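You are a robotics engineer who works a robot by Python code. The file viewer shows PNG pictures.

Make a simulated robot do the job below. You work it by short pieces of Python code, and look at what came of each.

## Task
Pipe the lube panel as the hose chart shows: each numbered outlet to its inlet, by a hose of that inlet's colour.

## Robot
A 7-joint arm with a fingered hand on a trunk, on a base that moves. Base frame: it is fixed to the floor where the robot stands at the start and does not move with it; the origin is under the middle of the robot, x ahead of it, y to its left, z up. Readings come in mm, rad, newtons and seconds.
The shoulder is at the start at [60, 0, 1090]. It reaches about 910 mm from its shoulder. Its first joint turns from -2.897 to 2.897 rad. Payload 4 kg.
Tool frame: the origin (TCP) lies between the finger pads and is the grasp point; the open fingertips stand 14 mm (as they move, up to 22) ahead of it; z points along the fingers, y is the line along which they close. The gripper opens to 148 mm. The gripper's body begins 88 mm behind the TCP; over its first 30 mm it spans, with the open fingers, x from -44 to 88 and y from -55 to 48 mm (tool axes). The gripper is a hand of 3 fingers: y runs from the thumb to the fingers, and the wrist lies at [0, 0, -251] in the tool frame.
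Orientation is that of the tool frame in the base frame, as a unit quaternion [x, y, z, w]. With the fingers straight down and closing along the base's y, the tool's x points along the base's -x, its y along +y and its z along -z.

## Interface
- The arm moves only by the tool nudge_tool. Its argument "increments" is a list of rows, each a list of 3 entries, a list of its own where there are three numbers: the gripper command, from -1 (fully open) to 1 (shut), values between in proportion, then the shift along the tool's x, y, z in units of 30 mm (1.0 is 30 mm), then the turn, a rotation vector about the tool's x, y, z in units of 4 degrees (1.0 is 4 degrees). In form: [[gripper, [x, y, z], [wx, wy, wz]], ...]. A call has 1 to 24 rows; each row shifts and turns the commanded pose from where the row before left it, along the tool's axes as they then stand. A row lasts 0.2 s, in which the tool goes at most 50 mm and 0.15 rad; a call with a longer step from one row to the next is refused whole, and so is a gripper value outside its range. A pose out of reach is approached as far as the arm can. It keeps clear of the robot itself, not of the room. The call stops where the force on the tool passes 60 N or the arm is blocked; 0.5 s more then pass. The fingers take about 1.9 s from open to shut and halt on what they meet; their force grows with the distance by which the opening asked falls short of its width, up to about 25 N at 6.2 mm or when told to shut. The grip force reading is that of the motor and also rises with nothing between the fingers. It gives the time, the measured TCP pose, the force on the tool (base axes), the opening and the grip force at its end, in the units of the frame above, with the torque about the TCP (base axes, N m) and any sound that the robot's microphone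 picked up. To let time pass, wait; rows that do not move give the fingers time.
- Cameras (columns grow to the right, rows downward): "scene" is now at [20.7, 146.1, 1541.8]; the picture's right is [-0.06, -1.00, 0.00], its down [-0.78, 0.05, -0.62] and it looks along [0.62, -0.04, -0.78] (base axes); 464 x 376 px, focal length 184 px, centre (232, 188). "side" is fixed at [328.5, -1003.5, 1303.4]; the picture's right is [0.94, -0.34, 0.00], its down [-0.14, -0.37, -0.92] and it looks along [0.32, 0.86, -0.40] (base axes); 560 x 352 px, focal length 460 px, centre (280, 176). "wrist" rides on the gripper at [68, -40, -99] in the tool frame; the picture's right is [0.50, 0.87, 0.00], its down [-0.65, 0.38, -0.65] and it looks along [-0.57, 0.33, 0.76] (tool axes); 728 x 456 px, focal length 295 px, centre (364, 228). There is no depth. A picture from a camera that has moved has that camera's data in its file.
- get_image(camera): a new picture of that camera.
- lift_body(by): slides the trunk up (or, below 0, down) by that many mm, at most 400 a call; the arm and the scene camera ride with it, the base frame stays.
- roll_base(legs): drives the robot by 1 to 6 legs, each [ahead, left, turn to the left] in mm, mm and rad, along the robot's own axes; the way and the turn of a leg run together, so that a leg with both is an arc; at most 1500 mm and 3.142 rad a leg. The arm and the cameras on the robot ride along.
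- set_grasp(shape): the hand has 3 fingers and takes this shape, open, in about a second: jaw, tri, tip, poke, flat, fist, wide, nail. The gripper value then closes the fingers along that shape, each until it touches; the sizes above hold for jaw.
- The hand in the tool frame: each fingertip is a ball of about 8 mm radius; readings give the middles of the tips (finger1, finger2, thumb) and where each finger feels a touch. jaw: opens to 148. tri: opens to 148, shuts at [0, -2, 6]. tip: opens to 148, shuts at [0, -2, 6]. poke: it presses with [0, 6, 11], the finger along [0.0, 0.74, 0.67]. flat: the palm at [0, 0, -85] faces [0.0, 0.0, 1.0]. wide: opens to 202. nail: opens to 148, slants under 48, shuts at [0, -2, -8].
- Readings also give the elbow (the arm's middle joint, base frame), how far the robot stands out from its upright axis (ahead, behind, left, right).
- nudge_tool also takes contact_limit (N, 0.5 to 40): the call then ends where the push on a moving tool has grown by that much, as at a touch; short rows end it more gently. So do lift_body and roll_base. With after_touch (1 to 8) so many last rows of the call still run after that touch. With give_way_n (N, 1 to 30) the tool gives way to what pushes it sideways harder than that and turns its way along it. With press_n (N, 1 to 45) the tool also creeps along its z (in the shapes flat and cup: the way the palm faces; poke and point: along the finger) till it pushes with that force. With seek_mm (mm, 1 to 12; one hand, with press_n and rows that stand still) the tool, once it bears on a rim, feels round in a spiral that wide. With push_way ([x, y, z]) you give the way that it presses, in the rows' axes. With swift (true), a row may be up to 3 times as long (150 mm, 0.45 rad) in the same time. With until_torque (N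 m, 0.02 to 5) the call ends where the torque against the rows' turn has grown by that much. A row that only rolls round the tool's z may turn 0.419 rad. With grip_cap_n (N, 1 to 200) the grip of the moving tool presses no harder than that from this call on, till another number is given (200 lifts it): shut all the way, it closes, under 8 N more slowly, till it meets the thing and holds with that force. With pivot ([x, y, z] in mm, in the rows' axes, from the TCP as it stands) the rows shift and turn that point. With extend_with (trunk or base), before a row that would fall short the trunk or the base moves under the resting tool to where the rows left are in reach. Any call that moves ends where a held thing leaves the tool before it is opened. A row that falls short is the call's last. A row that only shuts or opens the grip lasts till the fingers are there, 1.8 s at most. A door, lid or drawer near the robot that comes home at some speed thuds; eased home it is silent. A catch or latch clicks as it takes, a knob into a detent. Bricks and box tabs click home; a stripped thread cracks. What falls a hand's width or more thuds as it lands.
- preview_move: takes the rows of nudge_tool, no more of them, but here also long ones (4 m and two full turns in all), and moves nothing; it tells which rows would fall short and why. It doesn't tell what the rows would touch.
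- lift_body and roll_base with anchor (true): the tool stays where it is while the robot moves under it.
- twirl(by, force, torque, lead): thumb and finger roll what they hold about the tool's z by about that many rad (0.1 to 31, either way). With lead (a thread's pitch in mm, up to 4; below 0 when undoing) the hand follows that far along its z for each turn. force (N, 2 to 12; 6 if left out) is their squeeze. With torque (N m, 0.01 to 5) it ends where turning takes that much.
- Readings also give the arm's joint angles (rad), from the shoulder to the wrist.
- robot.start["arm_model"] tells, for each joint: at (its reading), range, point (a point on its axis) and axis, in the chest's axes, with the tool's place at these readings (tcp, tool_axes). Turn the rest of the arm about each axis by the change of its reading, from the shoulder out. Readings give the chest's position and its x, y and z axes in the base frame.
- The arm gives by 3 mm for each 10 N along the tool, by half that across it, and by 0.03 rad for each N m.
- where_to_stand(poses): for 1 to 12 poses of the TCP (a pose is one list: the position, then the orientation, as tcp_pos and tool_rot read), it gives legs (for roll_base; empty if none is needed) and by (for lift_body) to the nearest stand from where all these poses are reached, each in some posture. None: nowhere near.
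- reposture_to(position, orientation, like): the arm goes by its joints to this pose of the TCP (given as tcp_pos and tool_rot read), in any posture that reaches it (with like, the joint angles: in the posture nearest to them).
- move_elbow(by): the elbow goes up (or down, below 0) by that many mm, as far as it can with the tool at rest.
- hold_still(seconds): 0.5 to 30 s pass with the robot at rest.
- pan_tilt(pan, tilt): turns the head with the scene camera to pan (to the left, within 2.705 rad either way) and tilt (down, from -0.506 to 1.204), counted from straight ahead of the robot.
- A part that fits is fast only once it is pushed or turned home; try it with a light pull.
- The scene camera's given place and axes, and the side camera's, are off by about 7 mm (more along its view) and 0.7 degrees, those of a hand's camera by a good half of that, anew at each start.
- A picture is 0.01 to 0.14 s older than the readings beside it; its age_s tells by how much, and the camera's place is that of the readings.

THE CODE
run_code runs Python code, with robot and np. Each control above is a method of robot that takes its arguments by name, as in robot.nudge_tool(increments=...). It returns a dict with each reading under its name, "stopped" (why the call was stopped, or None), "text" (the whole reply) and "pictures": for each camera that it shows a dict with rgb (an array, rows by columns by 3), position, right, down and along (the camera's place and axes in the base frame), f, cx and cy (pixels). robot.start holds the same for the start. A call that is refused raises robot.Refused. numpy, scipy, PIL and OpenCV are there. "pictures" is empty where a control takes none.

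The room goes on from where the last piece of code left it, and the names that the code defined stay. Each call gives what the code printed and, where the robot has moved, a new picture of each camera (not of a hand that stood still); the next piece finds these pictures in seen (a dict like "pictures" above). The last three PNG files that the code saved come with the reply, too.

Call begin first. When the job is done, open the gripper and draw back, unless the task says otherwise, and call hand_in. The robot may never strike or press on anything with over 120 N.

Request:
begin()

```text
The code runs in /workdir/runs/start0.
time: 0.0
tcp_pos: [311.3, -190.0, 1155.9]
tool_rot: [0.0, 1.0, 0.0, 0.0]
ft_force: [1.1, 0.1, 0.7]
moment: [0.02, -0.04, -0.02]
grip_width: 148.0
finger_force: 0.1
shape: jaw
fingertips: [[71.1, 41.6, 6.2], [-70.5, 40.6, 5.9], [-0.8, -81.9, 5.7]]
joint angles: [0.18, -0.154, -0.41, 1.89, -0.061, 1.391, -2.147]
elbow: [40.7, -11.9, 1426.9]
trunk travel left (down, up): [-525.0, 65.0]
robot x, y, heading: [0.1, -1.4, 0.0]
stands out: [394.0, 285.0, 328.0, 280.0]
chest position: [0.7, 0.3, 1089.1]
chest axes: [[1.0, 0.0, 0.0], [0.0, 1.0, 0.0], [0.0, 0.0, 1.0]]
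head pan, tilt: [-0.061, 0.897]
at 0 s; pictures: scene, wrist, side
```

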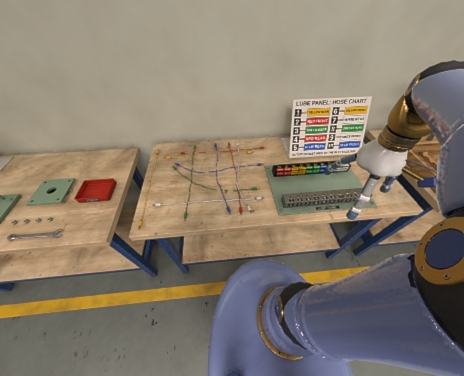

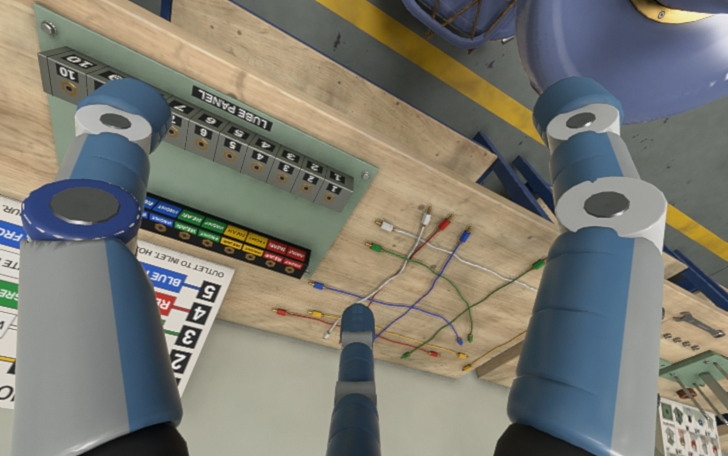

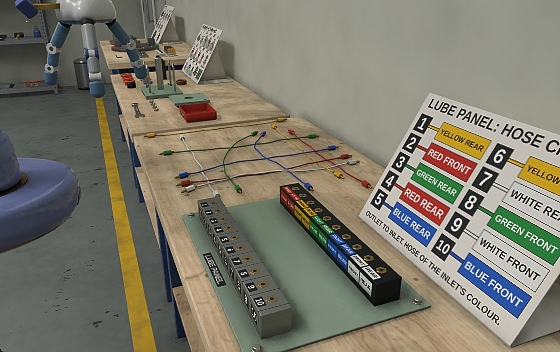

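```python
from PIL import Image
import cv2, json
print(robot.start.keys())
for k,v in robot.start.items():
    if k not in('pictures','text'): print(k,v)
for c,p in robot.start['pictures'].items():
    print(c,{k:v for k,v in p.items() if k!='rgb'})
def save(img,name,box=None,s=3):
    im=Image.fromarray(img)
    if box: im=im.crop(box)
    im=im.resize((int(im.width*s),int(im.height*s)),Image.LANCZOS); im.save(name)
P=robot.start['pictures']
save(P['scene']['rgb'],'a.png',(120,80,440,260),4)
save(P['side']['rgb'],'b.png',(130,80,560,352),3)
save(P['wrist']['rgb'][::-1,::-1],'c.png',None,2)
```

```text
dict_keys(['stopped', 'text', 'time', 'tcp_pos', 'tool_rot', 'ft_force', 'moment', 'grip_width', 'finger_force', 'shape', 'fingertips', 'joint angles', 'elbow', 'trunk travel left (down, up)', 'robot x, y, heading', 'stands out', 'chest position', 'chest axes', 'head pan, tilt', 'pictures', 'arm_model'])
stopped None
time 0.0
tcp_pos [311.3, -190.0, 1155.9]
tool_rot [0.0, 1.0, 0.0, 0.0]
ft_force [1.1, 0.1, 0.7]
moment [0.02, -0.04, -0.02]
grip_width 148.0
finger_force 0.1
shape jaw
fingertips [[71.1, 41.6, 6.2], [-70.5, 40.6, 5.9], [-0.8, -81.9, 5.7]]
joint angles [0.18, -0.154, -0.41, 1.89, -0.061, 1.391, -2.147]
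elbow [40.7, -11.9, 1426.9]
trunk travel left (down, up) [-525.0, 65.0]
robot x, y, heading [0.1, -1.4, 0.0]
stands out [394.0, 285.0, 328.0, 280.0]
chest position [0.7, 0.3, 1089.1]
chest axes [[1.0, 0.0, 0.0], [0.0, 1.0, 0.0], [0.0, 0.0, 1.0]]
head pan, tilt [-0.061, 0.897]
arm_model {'at': [0.17925, -0.15307, -0.41068, 1.89019, -0.06161, 1.3919, -2.14623], 'range': [[-2.86234, 2.86234], [-1.46608, 2.05949], [-2.56563, 2.56563], [0.03491, 2.56563], [-2.86234, 2.86234], [-2.00713, 2.00713], [-3.00197, 3.00197]], 'point': [[60.0, 0.0, -161.7], [60.0, 0.0, 0.2], [44.9, 2.7, 100.0], [39.5, -11.1, 338.0], [129.2, -71.9, 355.4], [310.8, -189.5, 316.4], [310.8, -189.5, 246.4]], 'axis': [[0.0, 0.0, -1.0], [0.1784, 0.984, 0.0], [-0.15, 0.0272, 0.9883], [0.5518, 0.8318, 0.0609], [0.826, -0.5349, -0.1777], [0.5436, 0.8393, 0.0003], [0.0004, 0.0001, -1.0]], 'slides': [False, False, False, False, False, False, False], 'tcp': [310.9, -189.5, 65.7], 'tool_axes': [[-1.0, -0.0007, -0.0004], [-0.0007, 1.0, 0.0001], [0.0004, 0.0001, -1.0]]}
scene {'position': array([  20.7,  146.1, 1541.8]), 'right': array([-0.0606, -0.9982,  0.    ]), 'down': array([-0.78  ,  0.0473, -0.624 ]), 'along': array([ 0.6229, -0.0378, -0.7814]), 'f': 183.5, 'cx': 232.0, 'cy': 188.0, 'age_s': 0.04}
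wrist {'position': array([ 242.5, -229. , 1254.7]), 'right': array([-0.5007,  0.8656, -0.0012]), 'down': array([0.6543, 0.3794, 0.6541]), 'along': array([ 0.5667,  0.3268, -0.7564]), 'f': 295.0, 'cx': 364.0, 'cy': 228.0, 'age_s': 0.024}
side {'position': array([  328.5, -1003.5,  1303.4]), 'right': array([ 0.9389, -0.3441,  0.    ]), 'down': array([-0.1365, -0.3726, -0.9179]), 'along': array([ 0.3158,  0.8618, -0.3969]), 'f': 460.5, 'cx': 280.0, 'cy': 176.0, 'age_s': 0.112}
at 0 s; pictures: a.png, b.png, c.png
```

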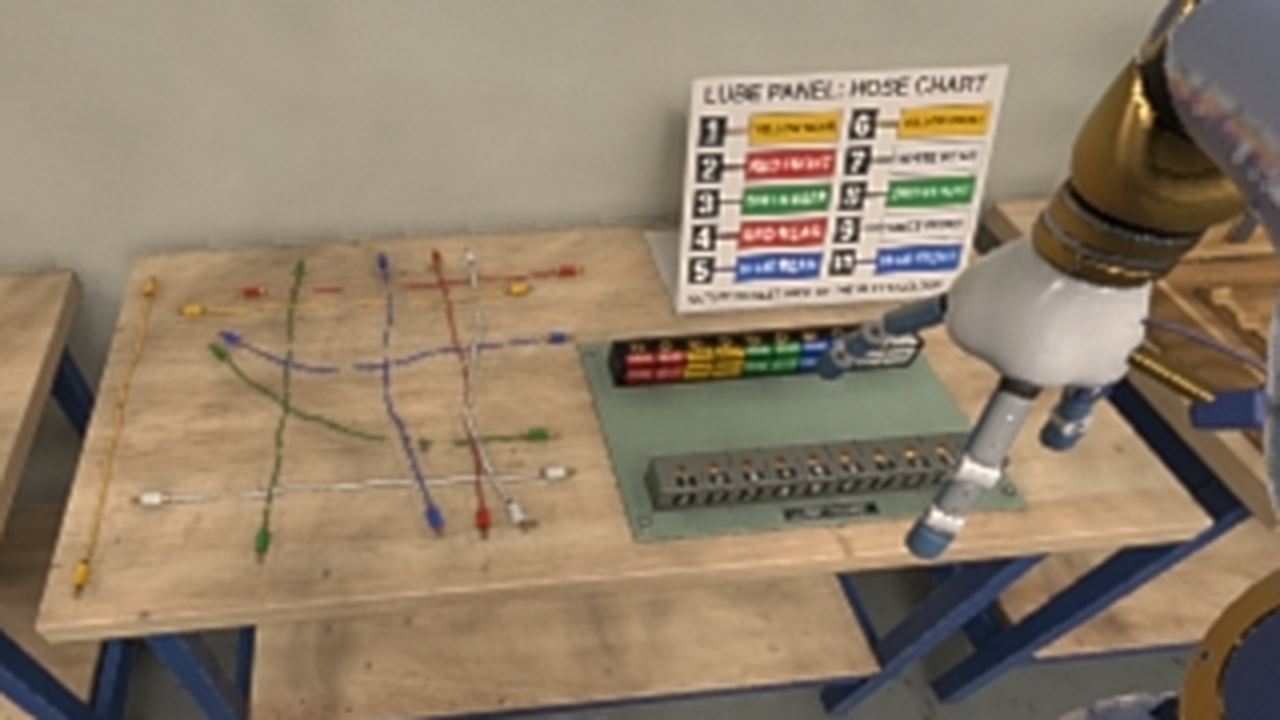

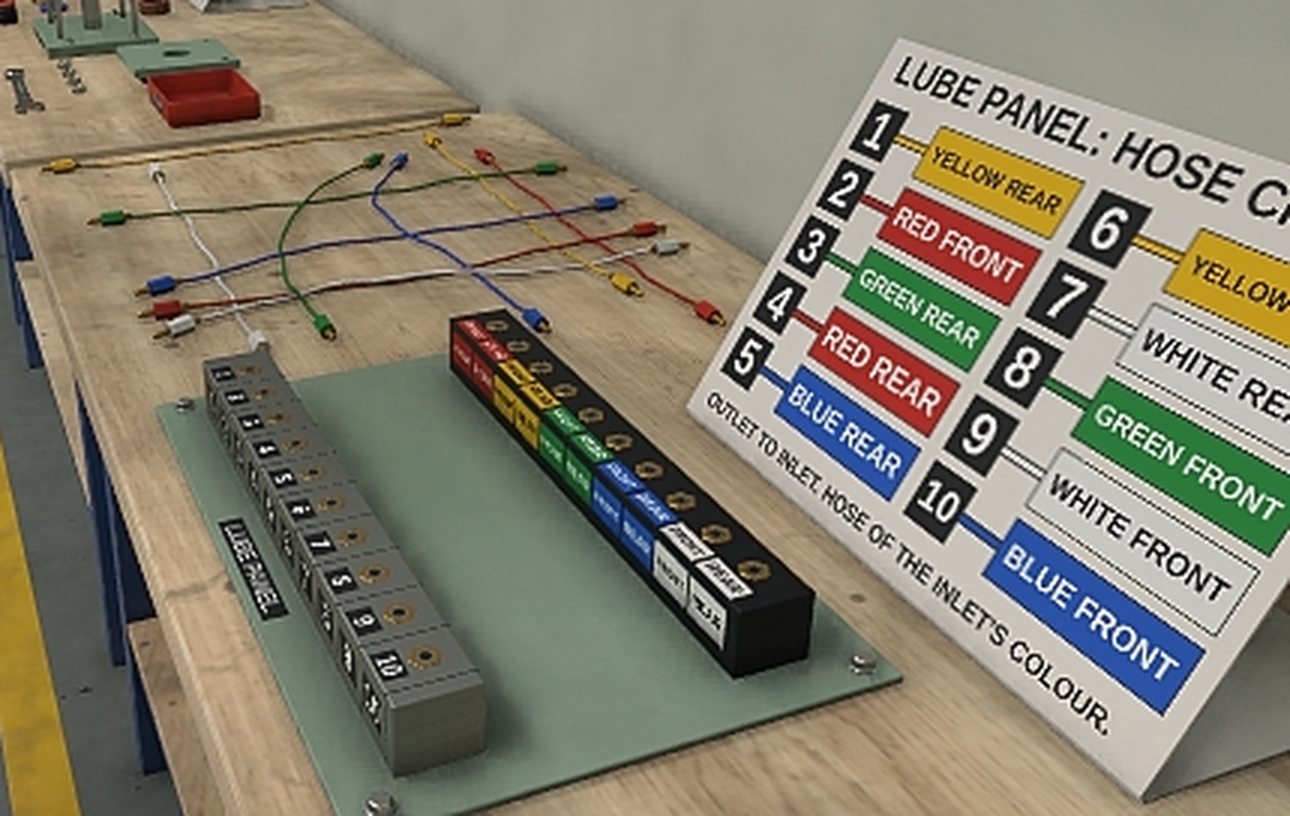

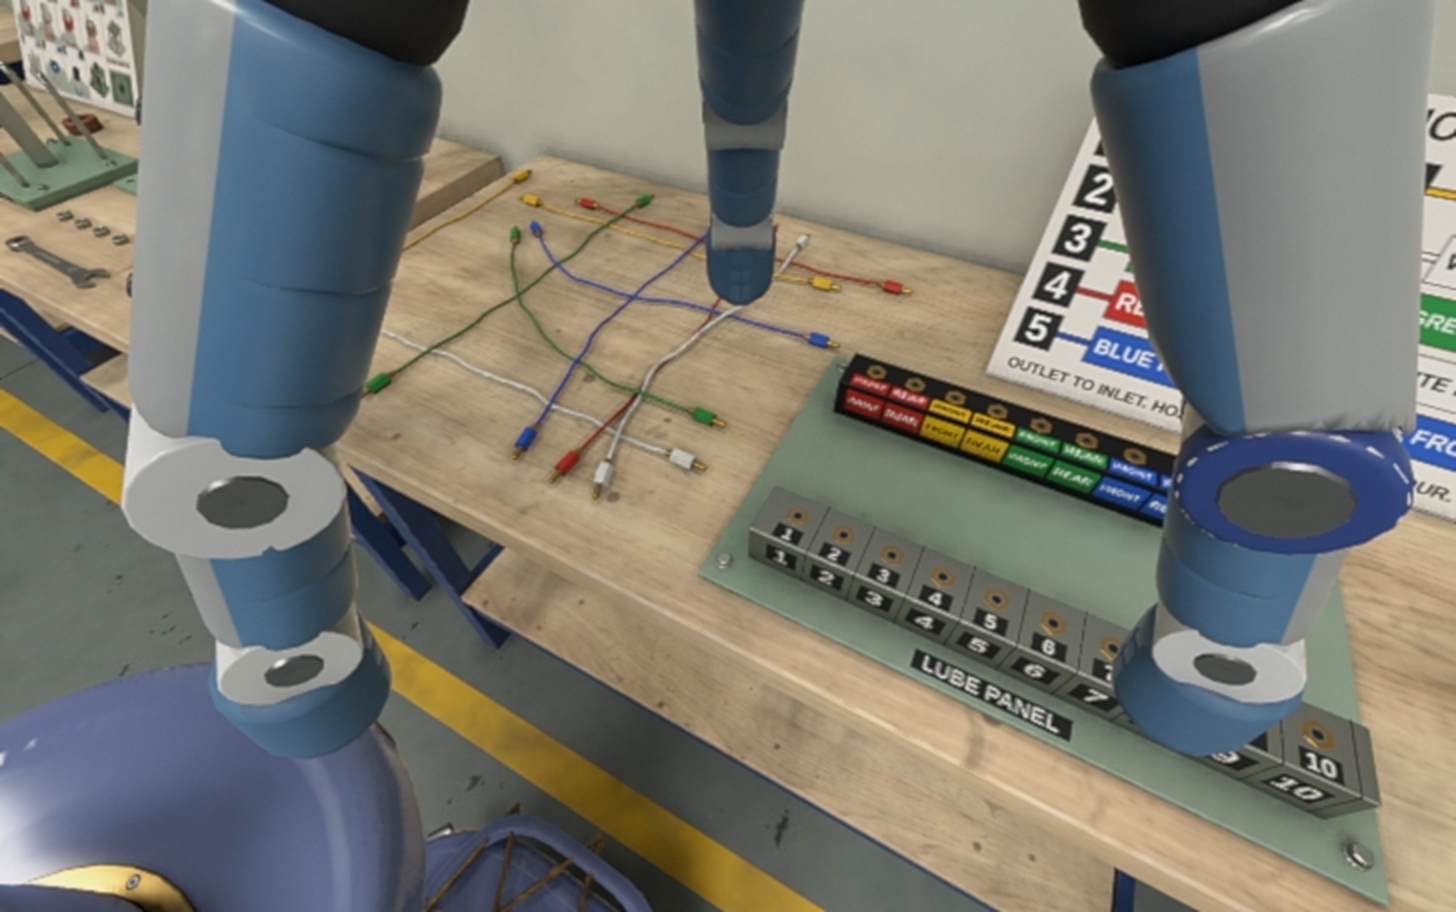

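```python
from scipy.spatial.transform import Rotation as Rot
np.set_printoptions(precision=2,suppress=True,linewidth=150)
def ray(p,u,v):
    d=p['along']+p['right']*(u-p['cx'])/p['f']+p['down']*(v-p['cy'])/p['f']
    return np.array(p['position'],float),d/np.linalg.norm(d)
def tri(rs):
    A=np.zeros((3,3));b=np.zeros(3)
    for o,d in rs:
        M=np.eye(3)-np.outer(d,d);A+=M;b+=M@o
    x=np.linalg.solve(A,b)
    return x,[round(float(np.linalg.norm(np.cross(x-o,d))),1) for o,d in rs]
def onz(p,u,v,z):
    o,d=ray(p,u,v);return o+d*(z-o[2])/d[2]
def proj(p,X):
    d=np.array(X,float)-p['position'];z=d@p['along']
    return np.array([p['cx']+p['f']*(d@p['right'])/z,p['cy']+p['f']*(d@p['down'])/z])
S=lambda u,v:ray(P['scene'],120+u/4,80+v/4)
D=lambda u,v:ray(P['side'],130+u/3,80+v/3)
W=lambda u,v:ray(P['wrist'],728-u/2,456-v/2)
print('o1',tri([S(682,467),D(249,370),W(797,515)]))
print('o10',tri([D(425,657),W(1318,735)]))
print('i1',tri([S(636,346),D(497,326),W(876,372)]))
print('i7',tri([D(650,469),W(1134,456)]))
print('redplug',tri([S(568,271),D(704,311),W(893,288)]))
print('greenplug',tri([S(538,434),D(323,324),W(704,416)]))
print('blueplug',tri([S(433,517),D(160,285),W(525,438)]))
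print('yel far',tri([S(150,287),D(453,120),W(522,177)]))
print('tablecorner',tri([S(142,250),D(515,113),W(541,156)]))
print('chart bl',tri([S(678,312),D(688,412),W(987,372)]))
print('chart tl',tri([S(694,80),D(898,39)]))
for u,v in [(38,625),(1210,520),(142,250),(650,228)]: print(onz(P['scene'],120+u/4,80+v/4,860))
```

```text
o1 (array([ 494.86, -145.4 ,  871.07]), [5.2, 3.1, 8.0])
o10 (array([ 508.83, -485.44,  873.28]), [4.3, 4.3])
i1 (array([ 685.33, -137.07,  871.92]), [2.7, 4.4, 7.0])
i7 (array([ 694.75, -363.92,  873.81]), [4.6, 4.6])
redplug (array([891.27, -88.38, 831.33]), [4.0, 4.1, 7.9])
greenplug (array([586.47,  -0.23, 827.91]), [5.2, 2.6, 7.8])
blueplug (array([475.55, 136.93, 824.13]), [5.2, 3.0, 8.2])
yel far (array([900.03, 536.58, 824.  ]), [3.5, 6.2, 9.5])
tablecorner (array([994.44, 572.8 , 816.27]), [2.3, 8.0, 8.9])
chart bl (array([ 796.73, -231.15,  826.76]), [4.5, 4.4, 8.7])
chart tl (array([ 942.14, -226.76, 1084.98]), [1.7, 1.7])
[346.4  529.89 860.  ]
[ 392.15 -704.67  860.  ]
[936.3  544.96 860.  ]
[ 943.65 -219.1   860.  ]
at 0 s; pictures: none, as the robot has not moved
```

```python
import time
ST={'r':robot.start,'g':-1.0}
def upd(r):
    if 'tcp_pos' in r: ST['r']=r
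    return r
def pose():
    r=ST['r'];return np.array(r['tcp_pos'],float),Rot.from_quat(r['tool_rot']).as_matrix()
def mkrows(p0,R0,p1,R1,g,step=40,ang=0.12,n=None):
    rv=Rot.from_matrix(R0.T@R1).as_rotvec()
    if n is None: n=int(max(1,np.ceil(np.linalg.norm(p1-p0)/step),np.ceil(np.linalg.norm(rv)/ang)))
    rows=[];R=R0.copy();dR=Rot.from_rotvec(rv/n).as_matrix()
    for i in range(n):
        d=R.T@((p1-p0)/n)
        rows.append([float(g),[float(x) for x in d/30],[float(x) for x in rv/n/np.radians(4)]])
        R=R@dR
    return rows
def brief(r):
    print('t',r['time'],'p',r['tcp_pos'],'F',r['ft_force'],'w',r['grip_width'],'ff',r['finger_force'],'stop',r['stopped'])
def go(p1=None,R1=None,g=None,step=40,ang=0.12,v=True,**kw):
    p0,R0=pose()
    p1=p0 if p1 is None else np.array(p1,float); R1=R0 if R1 is None else R1
    if g is None:g=ST['g']
    ST['g']=g
    rows=mkrows(p0,R0,p1,R1,g,step,ang)
    for i in range(0,len(rows),24):
        r=upd(robot.nudge_tool(increments=rows[i:i+24],**kw))
        if r['stopped']:break
    p,R=pose()
    if v: brief(r);print('   err',p-p1,np.degrees(Rot.from_matrix(R@R1.T).as_rotvec()))
    return r
def prev(p1,R1):
    p0,R0=pose();r=robot.preview_move(increments=mkrows(p0,R0,np.array(p1,float),R1,ST['g'],n=12));print(r['text']);return r
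Rdown=Rot.from_quat([0,1,0,0]).as_matrix()
Rz=lambda a:Rot.from_euler('z',a,degrees=True).as_matrix()
Ry=lambda a:Rot.from_euler('y',a,degrees=True).as_matrix()
Rx=lambda a:Rot.from_euler('x',a,degrees=True).as_matrix()
def pic(c='wrist'):
    r=robot.get_image(camera=c);return r['pictures'][c]
r=robot.get_image(camera='wrist');print(r.keys(),r['text'])
r=go([520,-280,1020],Rz(-30)@Rdown)
print(r['text'])
```

```text
dict_keys(['stopped', 'text', 'taken', 'pictures']) taken
t 1.9 p [518.0, -279.9, 1018.7] F [0.7, 0.5, -0.1] w 148.0 ff 0.0 stop None
   err [-2.   0.1 -1.3] [0.12 0.44 0.09]
time: 1.9
tcp_pos: [518.0, -279.9, 1018.7]
tool_rot: [0.258, 0.966, 0.0, -0.004]
ft_force: [0.7, 0.5, -0.1]
moment: [-0.01, -0.03, 0.0]
grip_width: 148.0
finger_force: 0.0
shape: jaw
fingertips: [[71.1, 41.6, 6.2], [-70.5, 40.6, 5.9], [-0.8, -81.9, 5.7]]
joint angles: [0.29, 0.641, -0.417, 1.309, 0.255, 1.25, -1.763]
elbow: [276.1, -77.6, 1341.8]
joints allow a turn about the tool's z of: [5.236, -1.396]
trunk travel left (down, up): [-525.0, 65.0]
robot x, y, heading: [0.1, -1.4, 0.0]
stands out: [609.0, 285.0, 328.0, 363.0]
chest position: [0.4, 0.4, 1089.1]
chest axes: [[1.0, 0.0, 0.0003], [0.0, 1.0, -0.0001], [-0.0003, 0.0001, 1.0]]
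head pan, tilt: [-0.061, 0.897]
at 2 s; pictures: scene, wrist, side
```

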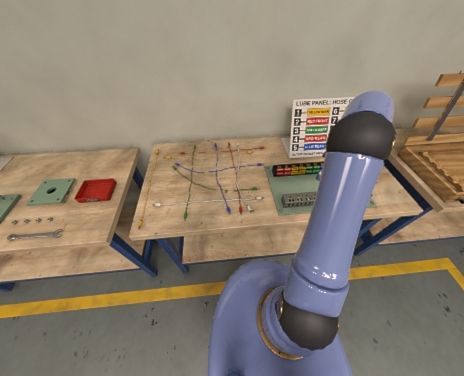

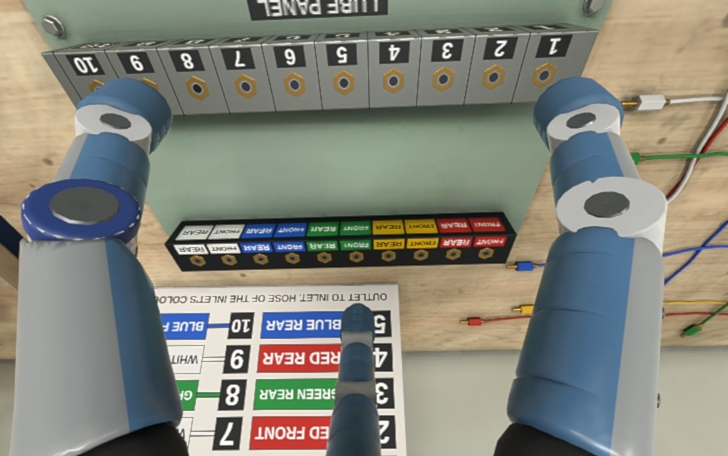

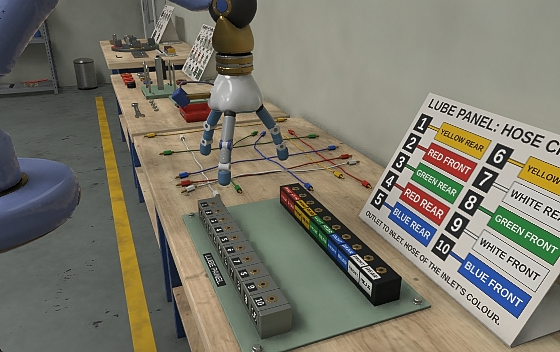

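```python
VIEWS=[]
def snap(name=None,store=True):
    p=pic('wrist');t,R=pose();p=dict(p);p['t']=t;p['R']=R
    if store:VIEWS.append(p)
    if name: Image.fromarray(p['rgb']).save(name)
    return p
p=snap()
print({k:v for k,v in p.items() if k!='rgb'})
t,R=pose();print(R.T@(p['position']-t),R.T@p['right'],R.T@p['down'],R.T@p['along'])
save(p['rgb'][::-1,::-1],'a.png',None,2)
go([600,-300,960],Rz(-30)@Rdown);robot.hold_still(seconds=0.5);p=snap();save(p['rgb'][::-1,::-1],'b.png',None,2)
go([600,-300,960],Rz(-120)@Rdown);upd(robot.hold_still(seconds=0.5));p=snap();save(p['rgb'][::-1,::-1],'c.png',None,2);print(ST['r']['text'])
```

```text
{'position': array([ 439.5, -281. , 1118.2]), 'right': array([-0.,  1., -0.]), 'down': array([0.76, 0.  , 0.65]), 'along': array([ 0.65,  0.  , -0.76]), 'f': 295.0, 'cx': 364.0, 'cy': 228.0, 'age_s': 0.02, 't': array([ 518. , -279.9, 1018.7]), 'R': array([[-0.87,  0.5 , -0.01],
       [ 0.5 ,  0.87,  0.  ],
       [ 0.01, -0.  , -1.  ]])}
[ 68.26 -40.3  -98.89] [0.5  0.87 0.  ] [-0.65  0.38 -0.65] [-0.57  0.33  0.76]
t 3.0 p [602.1, -298.9, 962.6] F [-1.2, 0.3, 0.2] w 148.0 ff 0.0 stop None
   err [2.1 1.1 2.6] [ 0.02 -0.36 -0.02]
t 6.6 p [600.3, -300.4, 958.7] F [0.6, -0.7, -0.5] w 148.0 ff 0.1 stop None
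   err [ 0.3 -0.4 -1.3] [-0.16  0.04 -0.16]
time: 7.1
tcp_pos: [600.3, -300.4, 958.7]
tool_rot: [0.865, 0.502, -0.001, 0.001]
ft_force: [0.0, 0.0, 0.6]
mean force: [-0.21, -0.3, 0.23]
moment: [-0.02, -0.01, -0.01]
grip_width: 148.0
finger_force: 0.0
shape: jaw
fingertips: [[71.1, 41.6, 6.2], [-70.5, 40.6, 5.9], [-0.8, -81.9, 5.7]]
joint angles: [0.257, 1.018, -0.625, 0.871, 0.527, 1.379, -0.208]
elbow: [344.9, -94.8, 1240.2]
trunk travel left (down, up): [-525.0, 65.0]
robot x, y, heading: [0.1, -1.4, 0.0]
stands out: [683.0, 285.0, 328.0, 392.0]
chest position: [1.7, -0.4, 1086.1]
chest axes: [[1.0, 0.0, -0.0001], [0.0, 1.0, 0.0], [0.0001, 0.0, 1.0]]
head pan, tilt: [-0.061, 0.897]
at 7 s; pictures: scene, wrist, side, a.png, b.png, c.png
```

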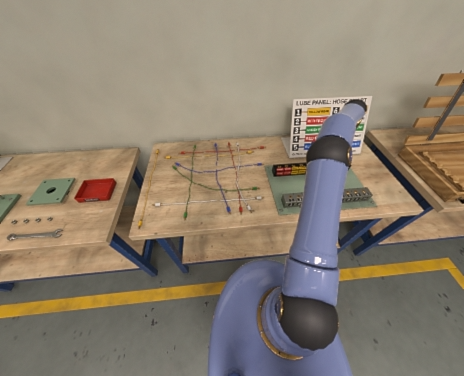

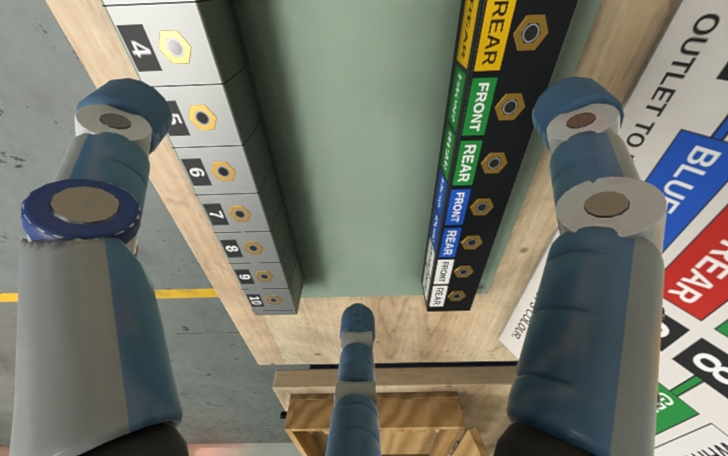

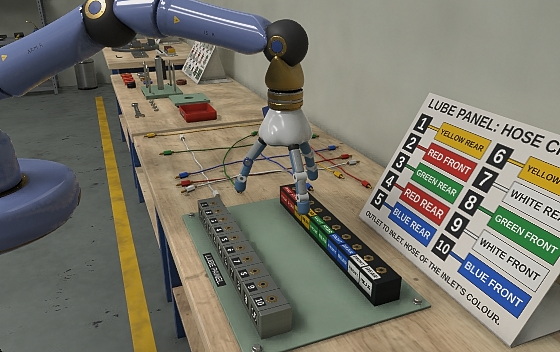

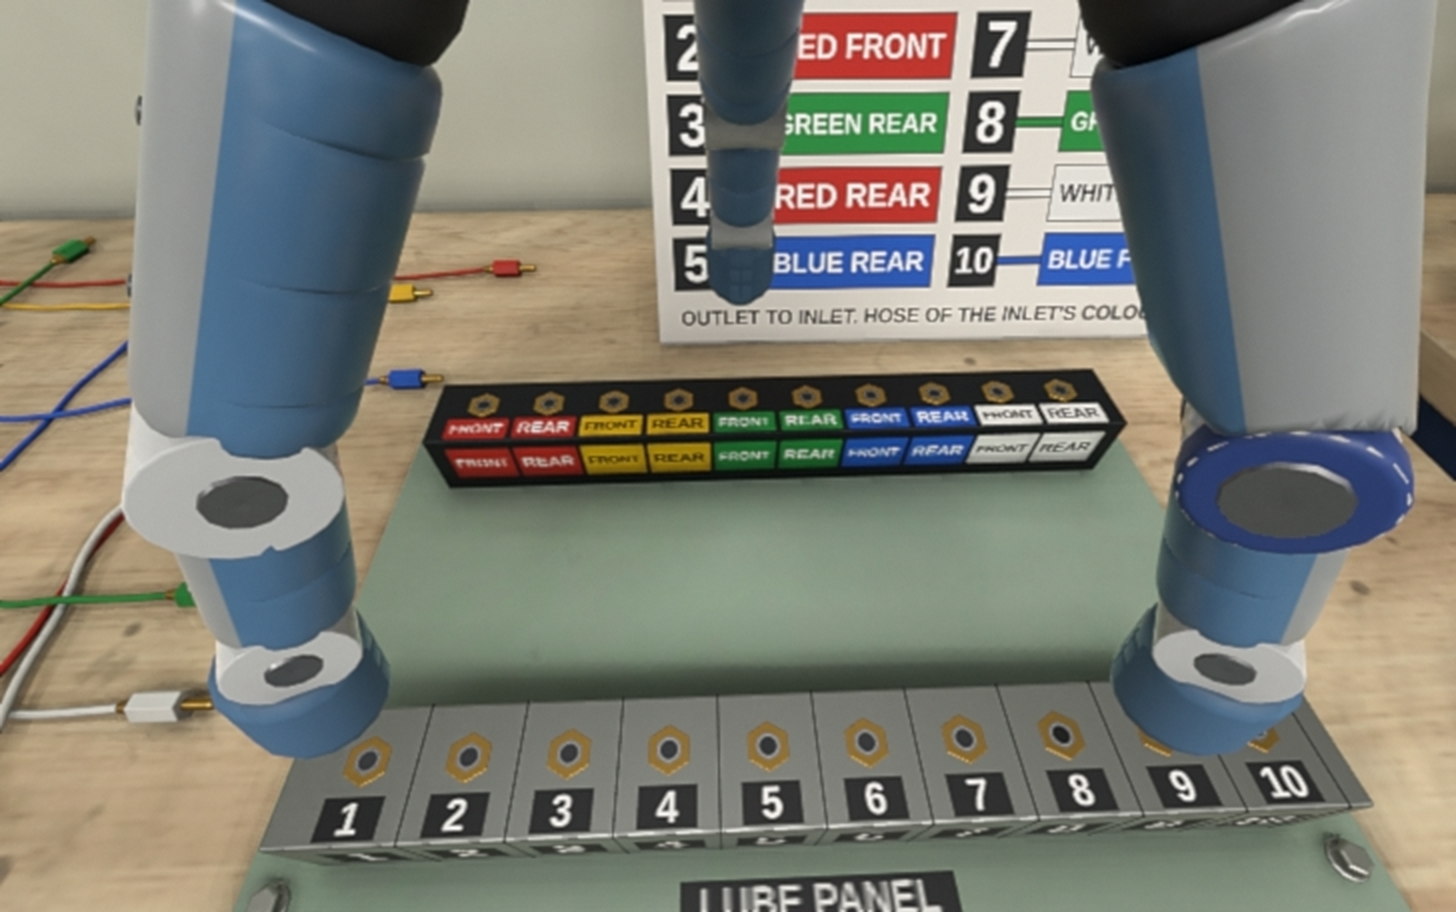

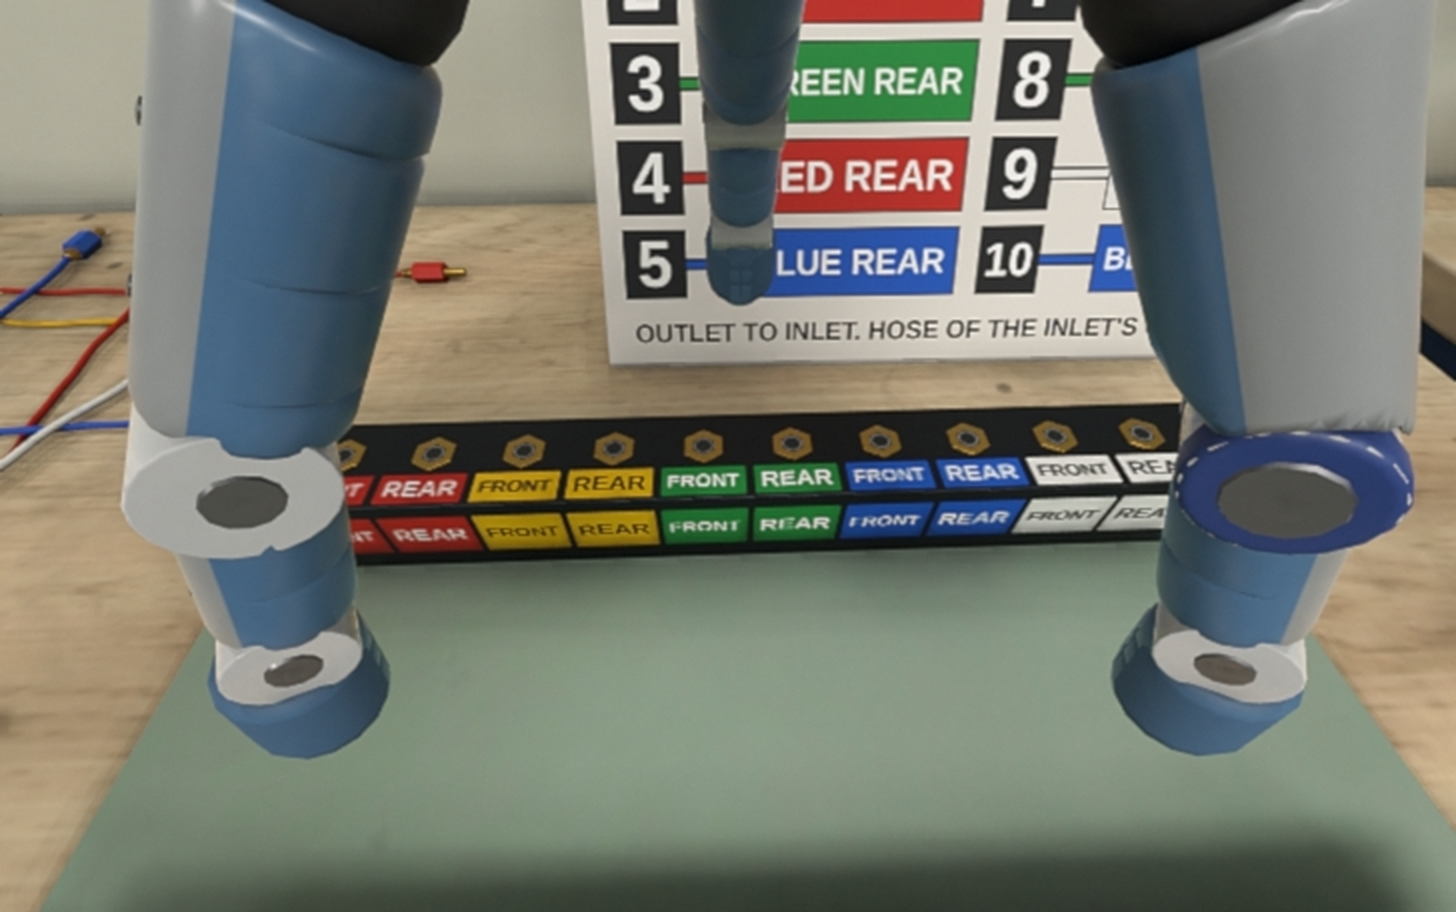

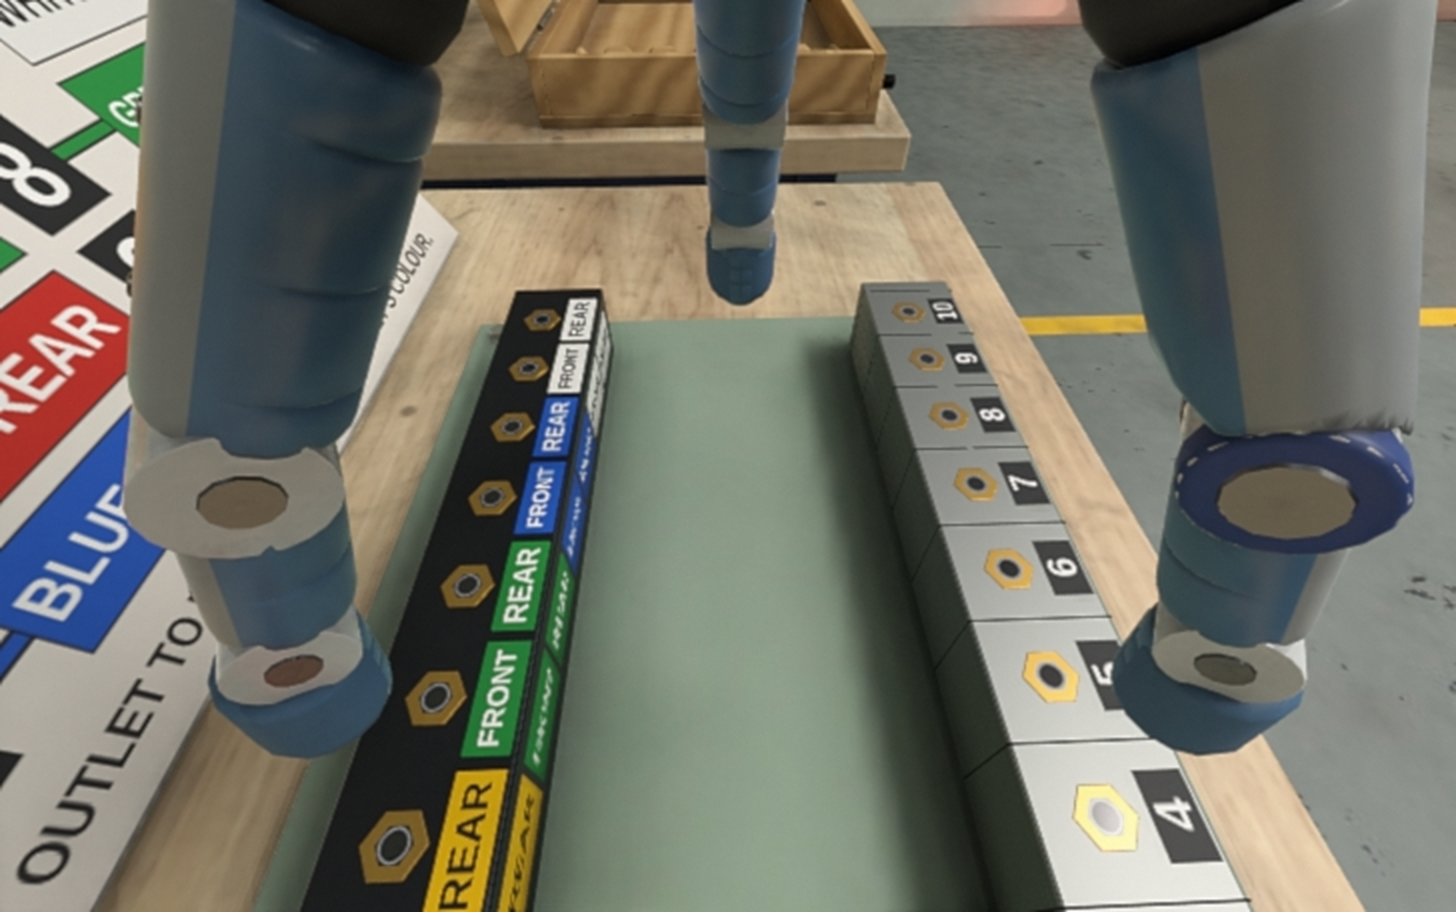

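```python
CMD={'p':np.array([600.3,-300.4,958.7]),'R':Rz(-120)@Rdown}
def go(p1=None,R1=None,g=None,step=40,ang=0.12,v=True,n=None,**kw):
    p0,R0=CMD['p'],CMD['R']
    p1=p0 if p1 is None else np.array(p1,float); R1=R0 if R1 is None else R1
    if g is None:g=ST['g']
    ST['g']=g
    rows=mkrows(p0,R0,p1,R1,g,step,ang,n)
    for i in range(0,len(rows),24):
        r=upd(robot.nudge_tool(increments=rows[i:i+24],**kw))
        if r['stopped']:break
    p,R=pose()
    if r['stopped'] or np.linalg.norm(p-p1)>8: CMD['p'],CMD['R']=p,R
    else: CMD['p'],CMD['R']=p1.copy(),R1.copy()
    if v: brief(r);print('   err',p-p1,np.degrees(Rot.from_matrix(R@R1.T).as_rotvec()))
    return r
for pos,R in [([590,-200,960],Rz(-120)@Rdown),([560,-320,980],Rz(-210)@Rdown),([500,-220,930],Rz(-210)@Rdown),([500,-400,930],Rz(-210)@Rdown),([590,-380,960],Rz(-280)@Rdown)]:
    go(pos,R);upd(robot.hold_still(seconds=0.5));snap()
for pos,R in [([590,-380,960],Rz(-150)@Rdown),([680,-400,940],Rz(-30)@Rdown),([680,-220,940],Rz(-30)@Rdown),([480,-220,940],Rz(-30)@Rdown),([480,-400,940],Rz(-30)@Rdown),([590,-380,960],Rz(40)@Rdown)]:
    go(pos,R);upd(robot.hold_still(seconds=0.5));snap()
def mosaic(ims,name,nc=3,s=1):
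    h,w=ims[0].shape[:2];nr=(len(ims)+nc-1)//nc
    M=np.zeros((nr*h,nc*w,3),np.uint8)
    for i,im in enumerate(ims):M[i//nc*h:i//nc*h+h,i%nc*w:i%nc*w+w]=im
    save(M,name,None,s)
mosaic([v['rgb'][::-1,::-1] for v in VIEWS[3:]],'a.png',3,0.8)
```

```text
t 8.2 p [588.3, -201.3, 958.7] F [0.8, 0.0, 0.0] w 148.0 ff 0.1 stop None
   err [-1.7 -1.3 -1.3] [-0.41  0.03  0.26]
t 11.9 p [559.8, -320.6, 980.0] F [-0.8, 0.1, 1.1] w 148.0 ff 0.1 stop None
   err [-0.2 -0.6  0. ] [-0.06 -0.22 -0.27]
t 13.7 p [501.6, -220.2, 928.5] F [-0.2, 0.4, 0.3] w 148.0 ff 0.0 stop None
   err [ 1.6 -0.2 -1.5] [-0.09 -0.33 -0.13]
t 15.6 p [498.9, -399.9, 929.5] F [-0.4, -0.2, -0.7] w 148.0 ff 0.0 stop None
   err [-1.1  0.1 -0.5] [ 0.14  0.08 -0.13]
t 18.7 p [591.0, -379.5, 960.0] F [0.1, 0.8, 0.5] w 148.0 ff 0.0 stop None
   err [1.  0.5 0. ] [-0.16  0.01  0.02]
t 23.4 p [590.8, -380.0, 959.4] F [0.5, 0.5, -0.4] w 148.0 ff 0.1 stop None
   err [ 0.8  0.  -0.6] [-0.08 -0.14  0.02]
t 24.5 p [591.1, -380.0, 959.8] F [0.2, 0.6, -0.1] w 148.0 ff 0.1 stop None
   err [-88.9  20.   19.8] [  -0.2    -0.23 -117.01]
t 29.1 p [678.5, -218.8, 938.3] F [0.4, 0.1, 0.5] w 148.0 ff 0.0 stop None
   err [-1.5  1.2 -1.7] [-0.11  0.03  0.34]
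t 31.4 p [479.8, -219.2, 940.6] F [-0.3, -0.4, -0.4] w 148.0 ff 0.1 stop None
   err [-0.2  0.8  0.6] [ 0.22 -0.06  0.2 ]
t 33.4 p [479.8, -399.3, 939.1] F [0.6, 0.1, 0.8] w 148.0 ff 0.0 stop None
   err [-0.2  0.7 -0.9] [0.31 0.27 0.2 ]
t 37.5 p [590.0, -379.6, 958.8] F [0.3, -0.2, 0.7] w 148.0 ff 0.0 stop None
   err [ 0.   0.4 -1.2] [0.22 0.08 0.13]
at 38 s; pictures: scene, wrist, side, a.png
```

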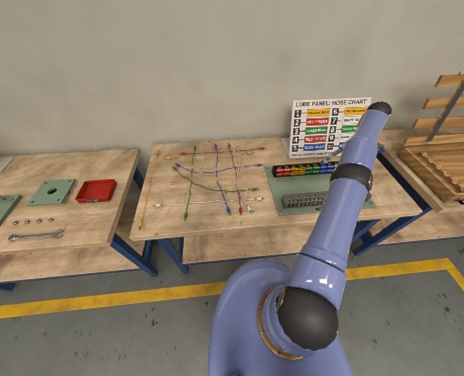

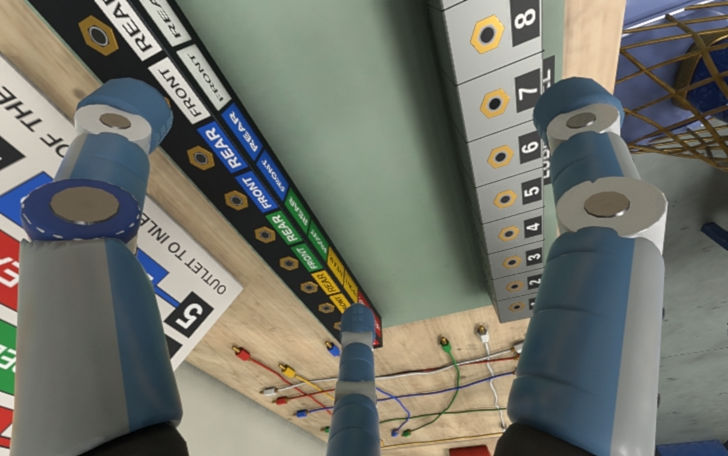

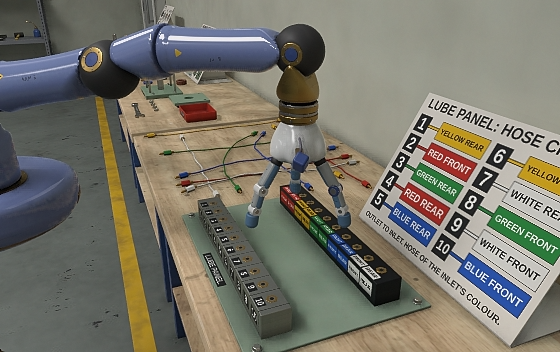

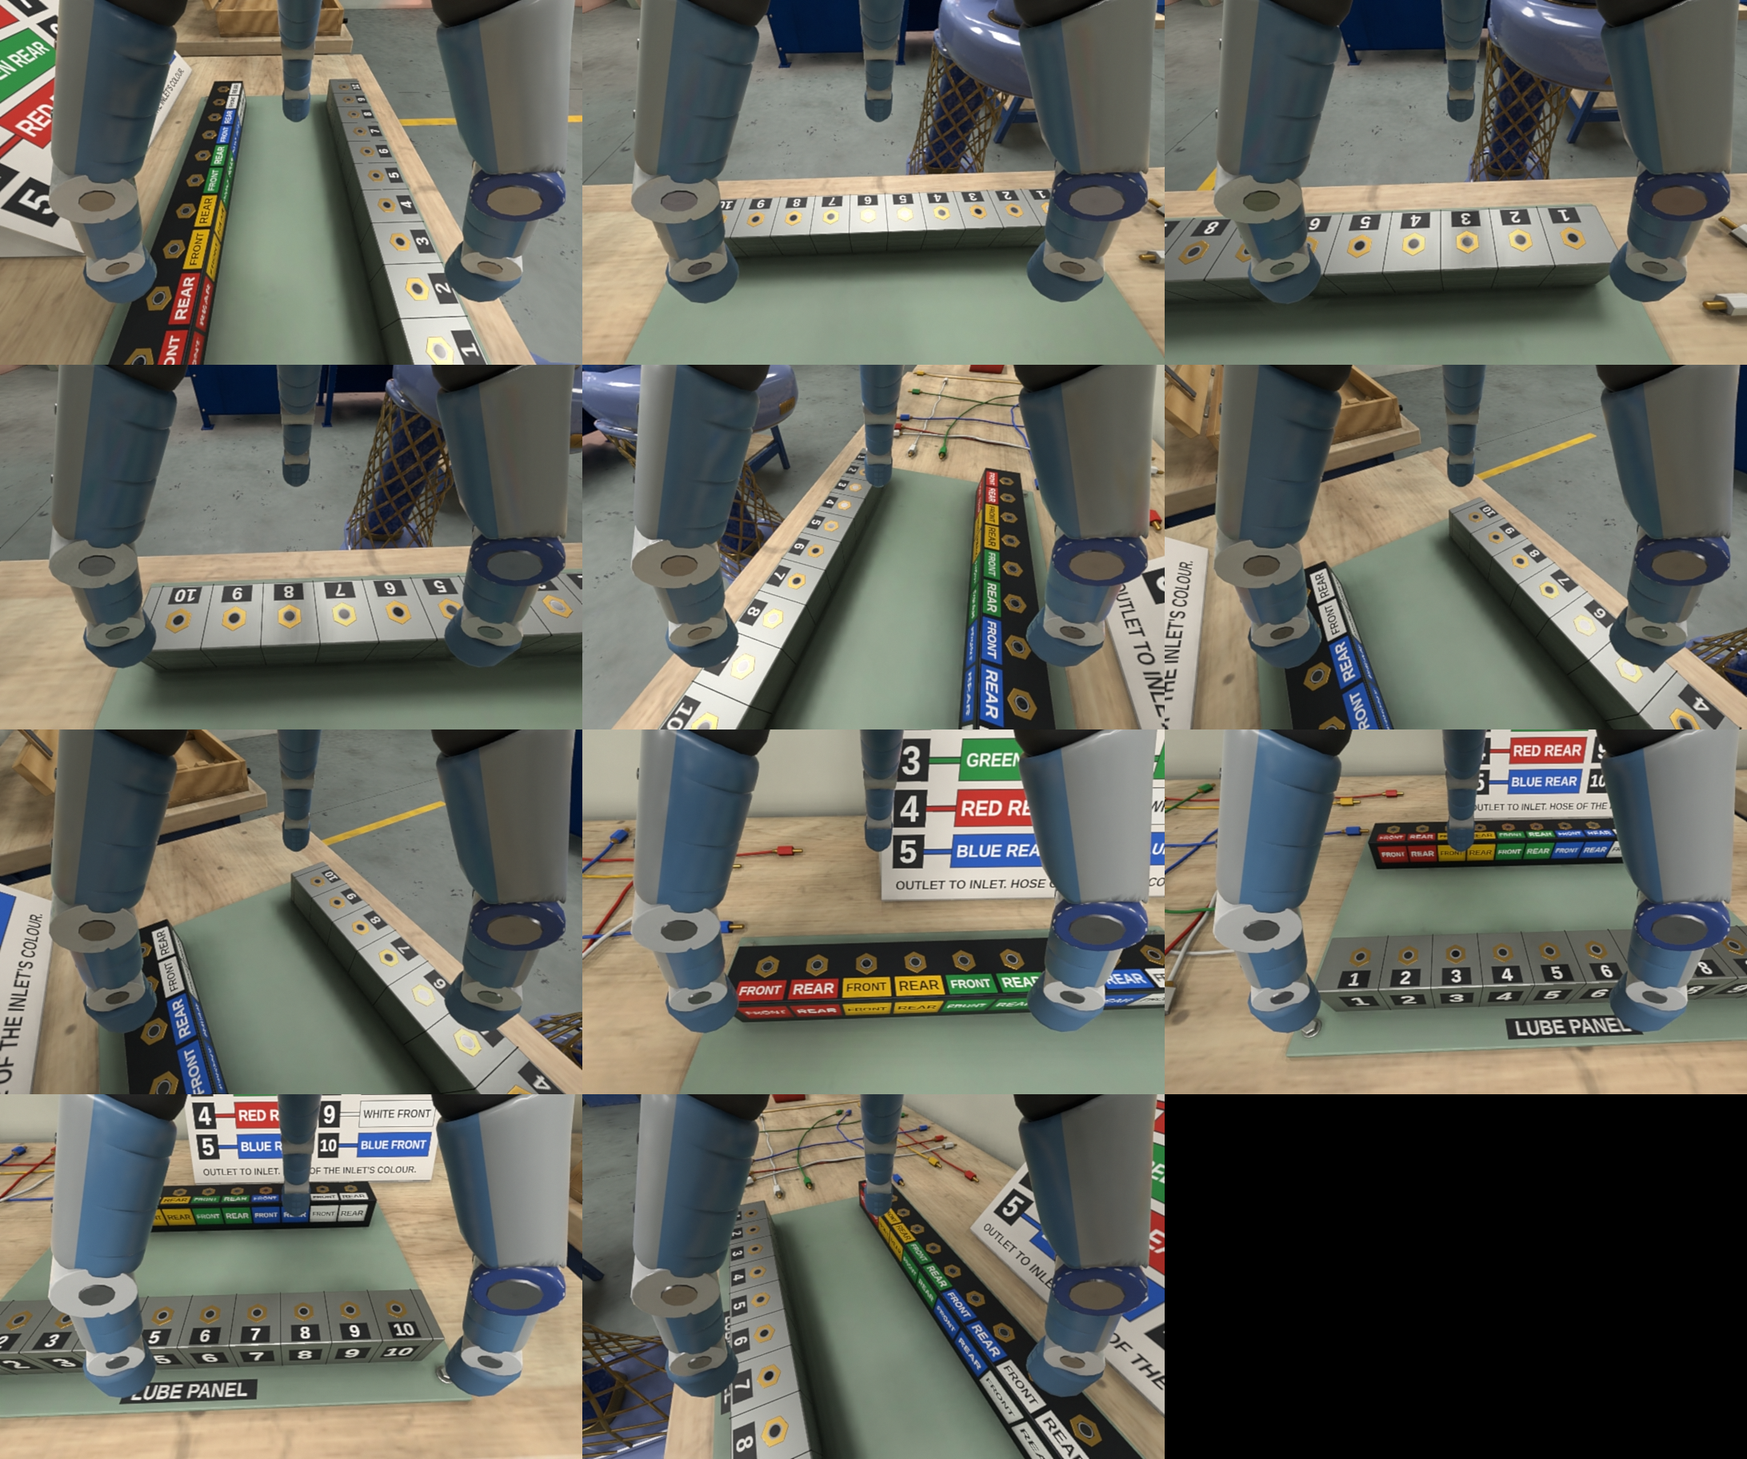

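```python
from scipy.optimize import least_squares
from scipy import ndimage as ndi
p=VIEWS[0]
# nominal camera in tool frame, mean over views
cp0=np.mean([v['R'].T@(v['position']-v['t']) for v in VIEWS],0)
M=np.mean([v['R'].T@np.c_[v['right'],v['down'],v['along']] for v in VIEWS],0)
cR0=Rot.from_matrix(M).as_matrix();print(cp0,cR0)
CAL={'p':cp0.copy(),'R':cR0.copy(),'f':295.,'k':0.}
def cam(v,cal=None):
    cal=cal or CAL
    return v['t']+v['R']@cal['p'], v['R']@cal['R']
def wproj(v,X,cal=None):
    cal=cal or CAL
    o,R=cam(v,cal);d=(np.asarray(X,float)-o)@R
    xy=d[...,:2]/d[...,2:3];r2=(xy**2).sum(-1,keepdims=True)
    return xy*(1+cal['k']*r2)*cal['f']+np.array([363.5,227.5])
def wray(v,u,w):
    o,R=cam(v);xy=(np.array([u,w])-[363.5,227.5])/CAL['f'];x=xy.copy()
    for _ in range(8):x=xy/(1+CAL['k']*(x@x))
    d=R@np.r_[x,1];return o,d/np.linalg.norm(d)
def wonz(v,u,w,z):
    o,d=wray(v,u,w);return o+d*(z-o[2])/d[2]
def ortho(v,c,z,half,res):
    # image up = +x, right = -y
    hx,hy=(half,half) if np.isscalar(half) else half
    a=np.arange(-hx,hx+1e-6,res);b=np.arange(-hy,hy+1e-6,res)
    X=np.stack(np.broadcast_arrays(c[0]-a[:,None],c[1]-b[None,:],z),-1)
    uv=wproj(v,X).astype(np.float32)
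    return cv2.remap(v['rgb'],uv[...,0],uv[...,1],cv2.INTER_CUBIC)
v=VIEWS[0]
o1=wonz(v,728-368/2,456-760/2,872);o8=wonz(v,728-1061/2,456-733/2,872);i1=wonz(v,728-484/2,456-405/2,872);i10=wonz(v,728-1058/2,456-389/2,872)
print(o1,o8,i1,i10)
PORT=np.array([o1+(o8-o1)*k/7 for k in range(10)]+[i1+(i10-i1)*k/9 for k in range(10)])
ims=[]
for v in VIEWS:
    ims.append(np.hstack([ortho(v,P_,P_[2],16,0.4) for P_ in PORT]))
save(np.vstack(ims),'a.png',None,1)
```

```text
[ 68.38 -39.52 -99.34] [[ 0.5  -0.65 -0.57]
 [ 0.87  0.38  0.33]
 [ 0.   -0.65  0.76]]
[ 497.78 -141.66  872.  ] [ 507.73 -409.98  872.  ] [ 690.68 -133.78  872.  ] [ 704.36 -479.55  872.  ]
at 38 s; pictures: a.png
```

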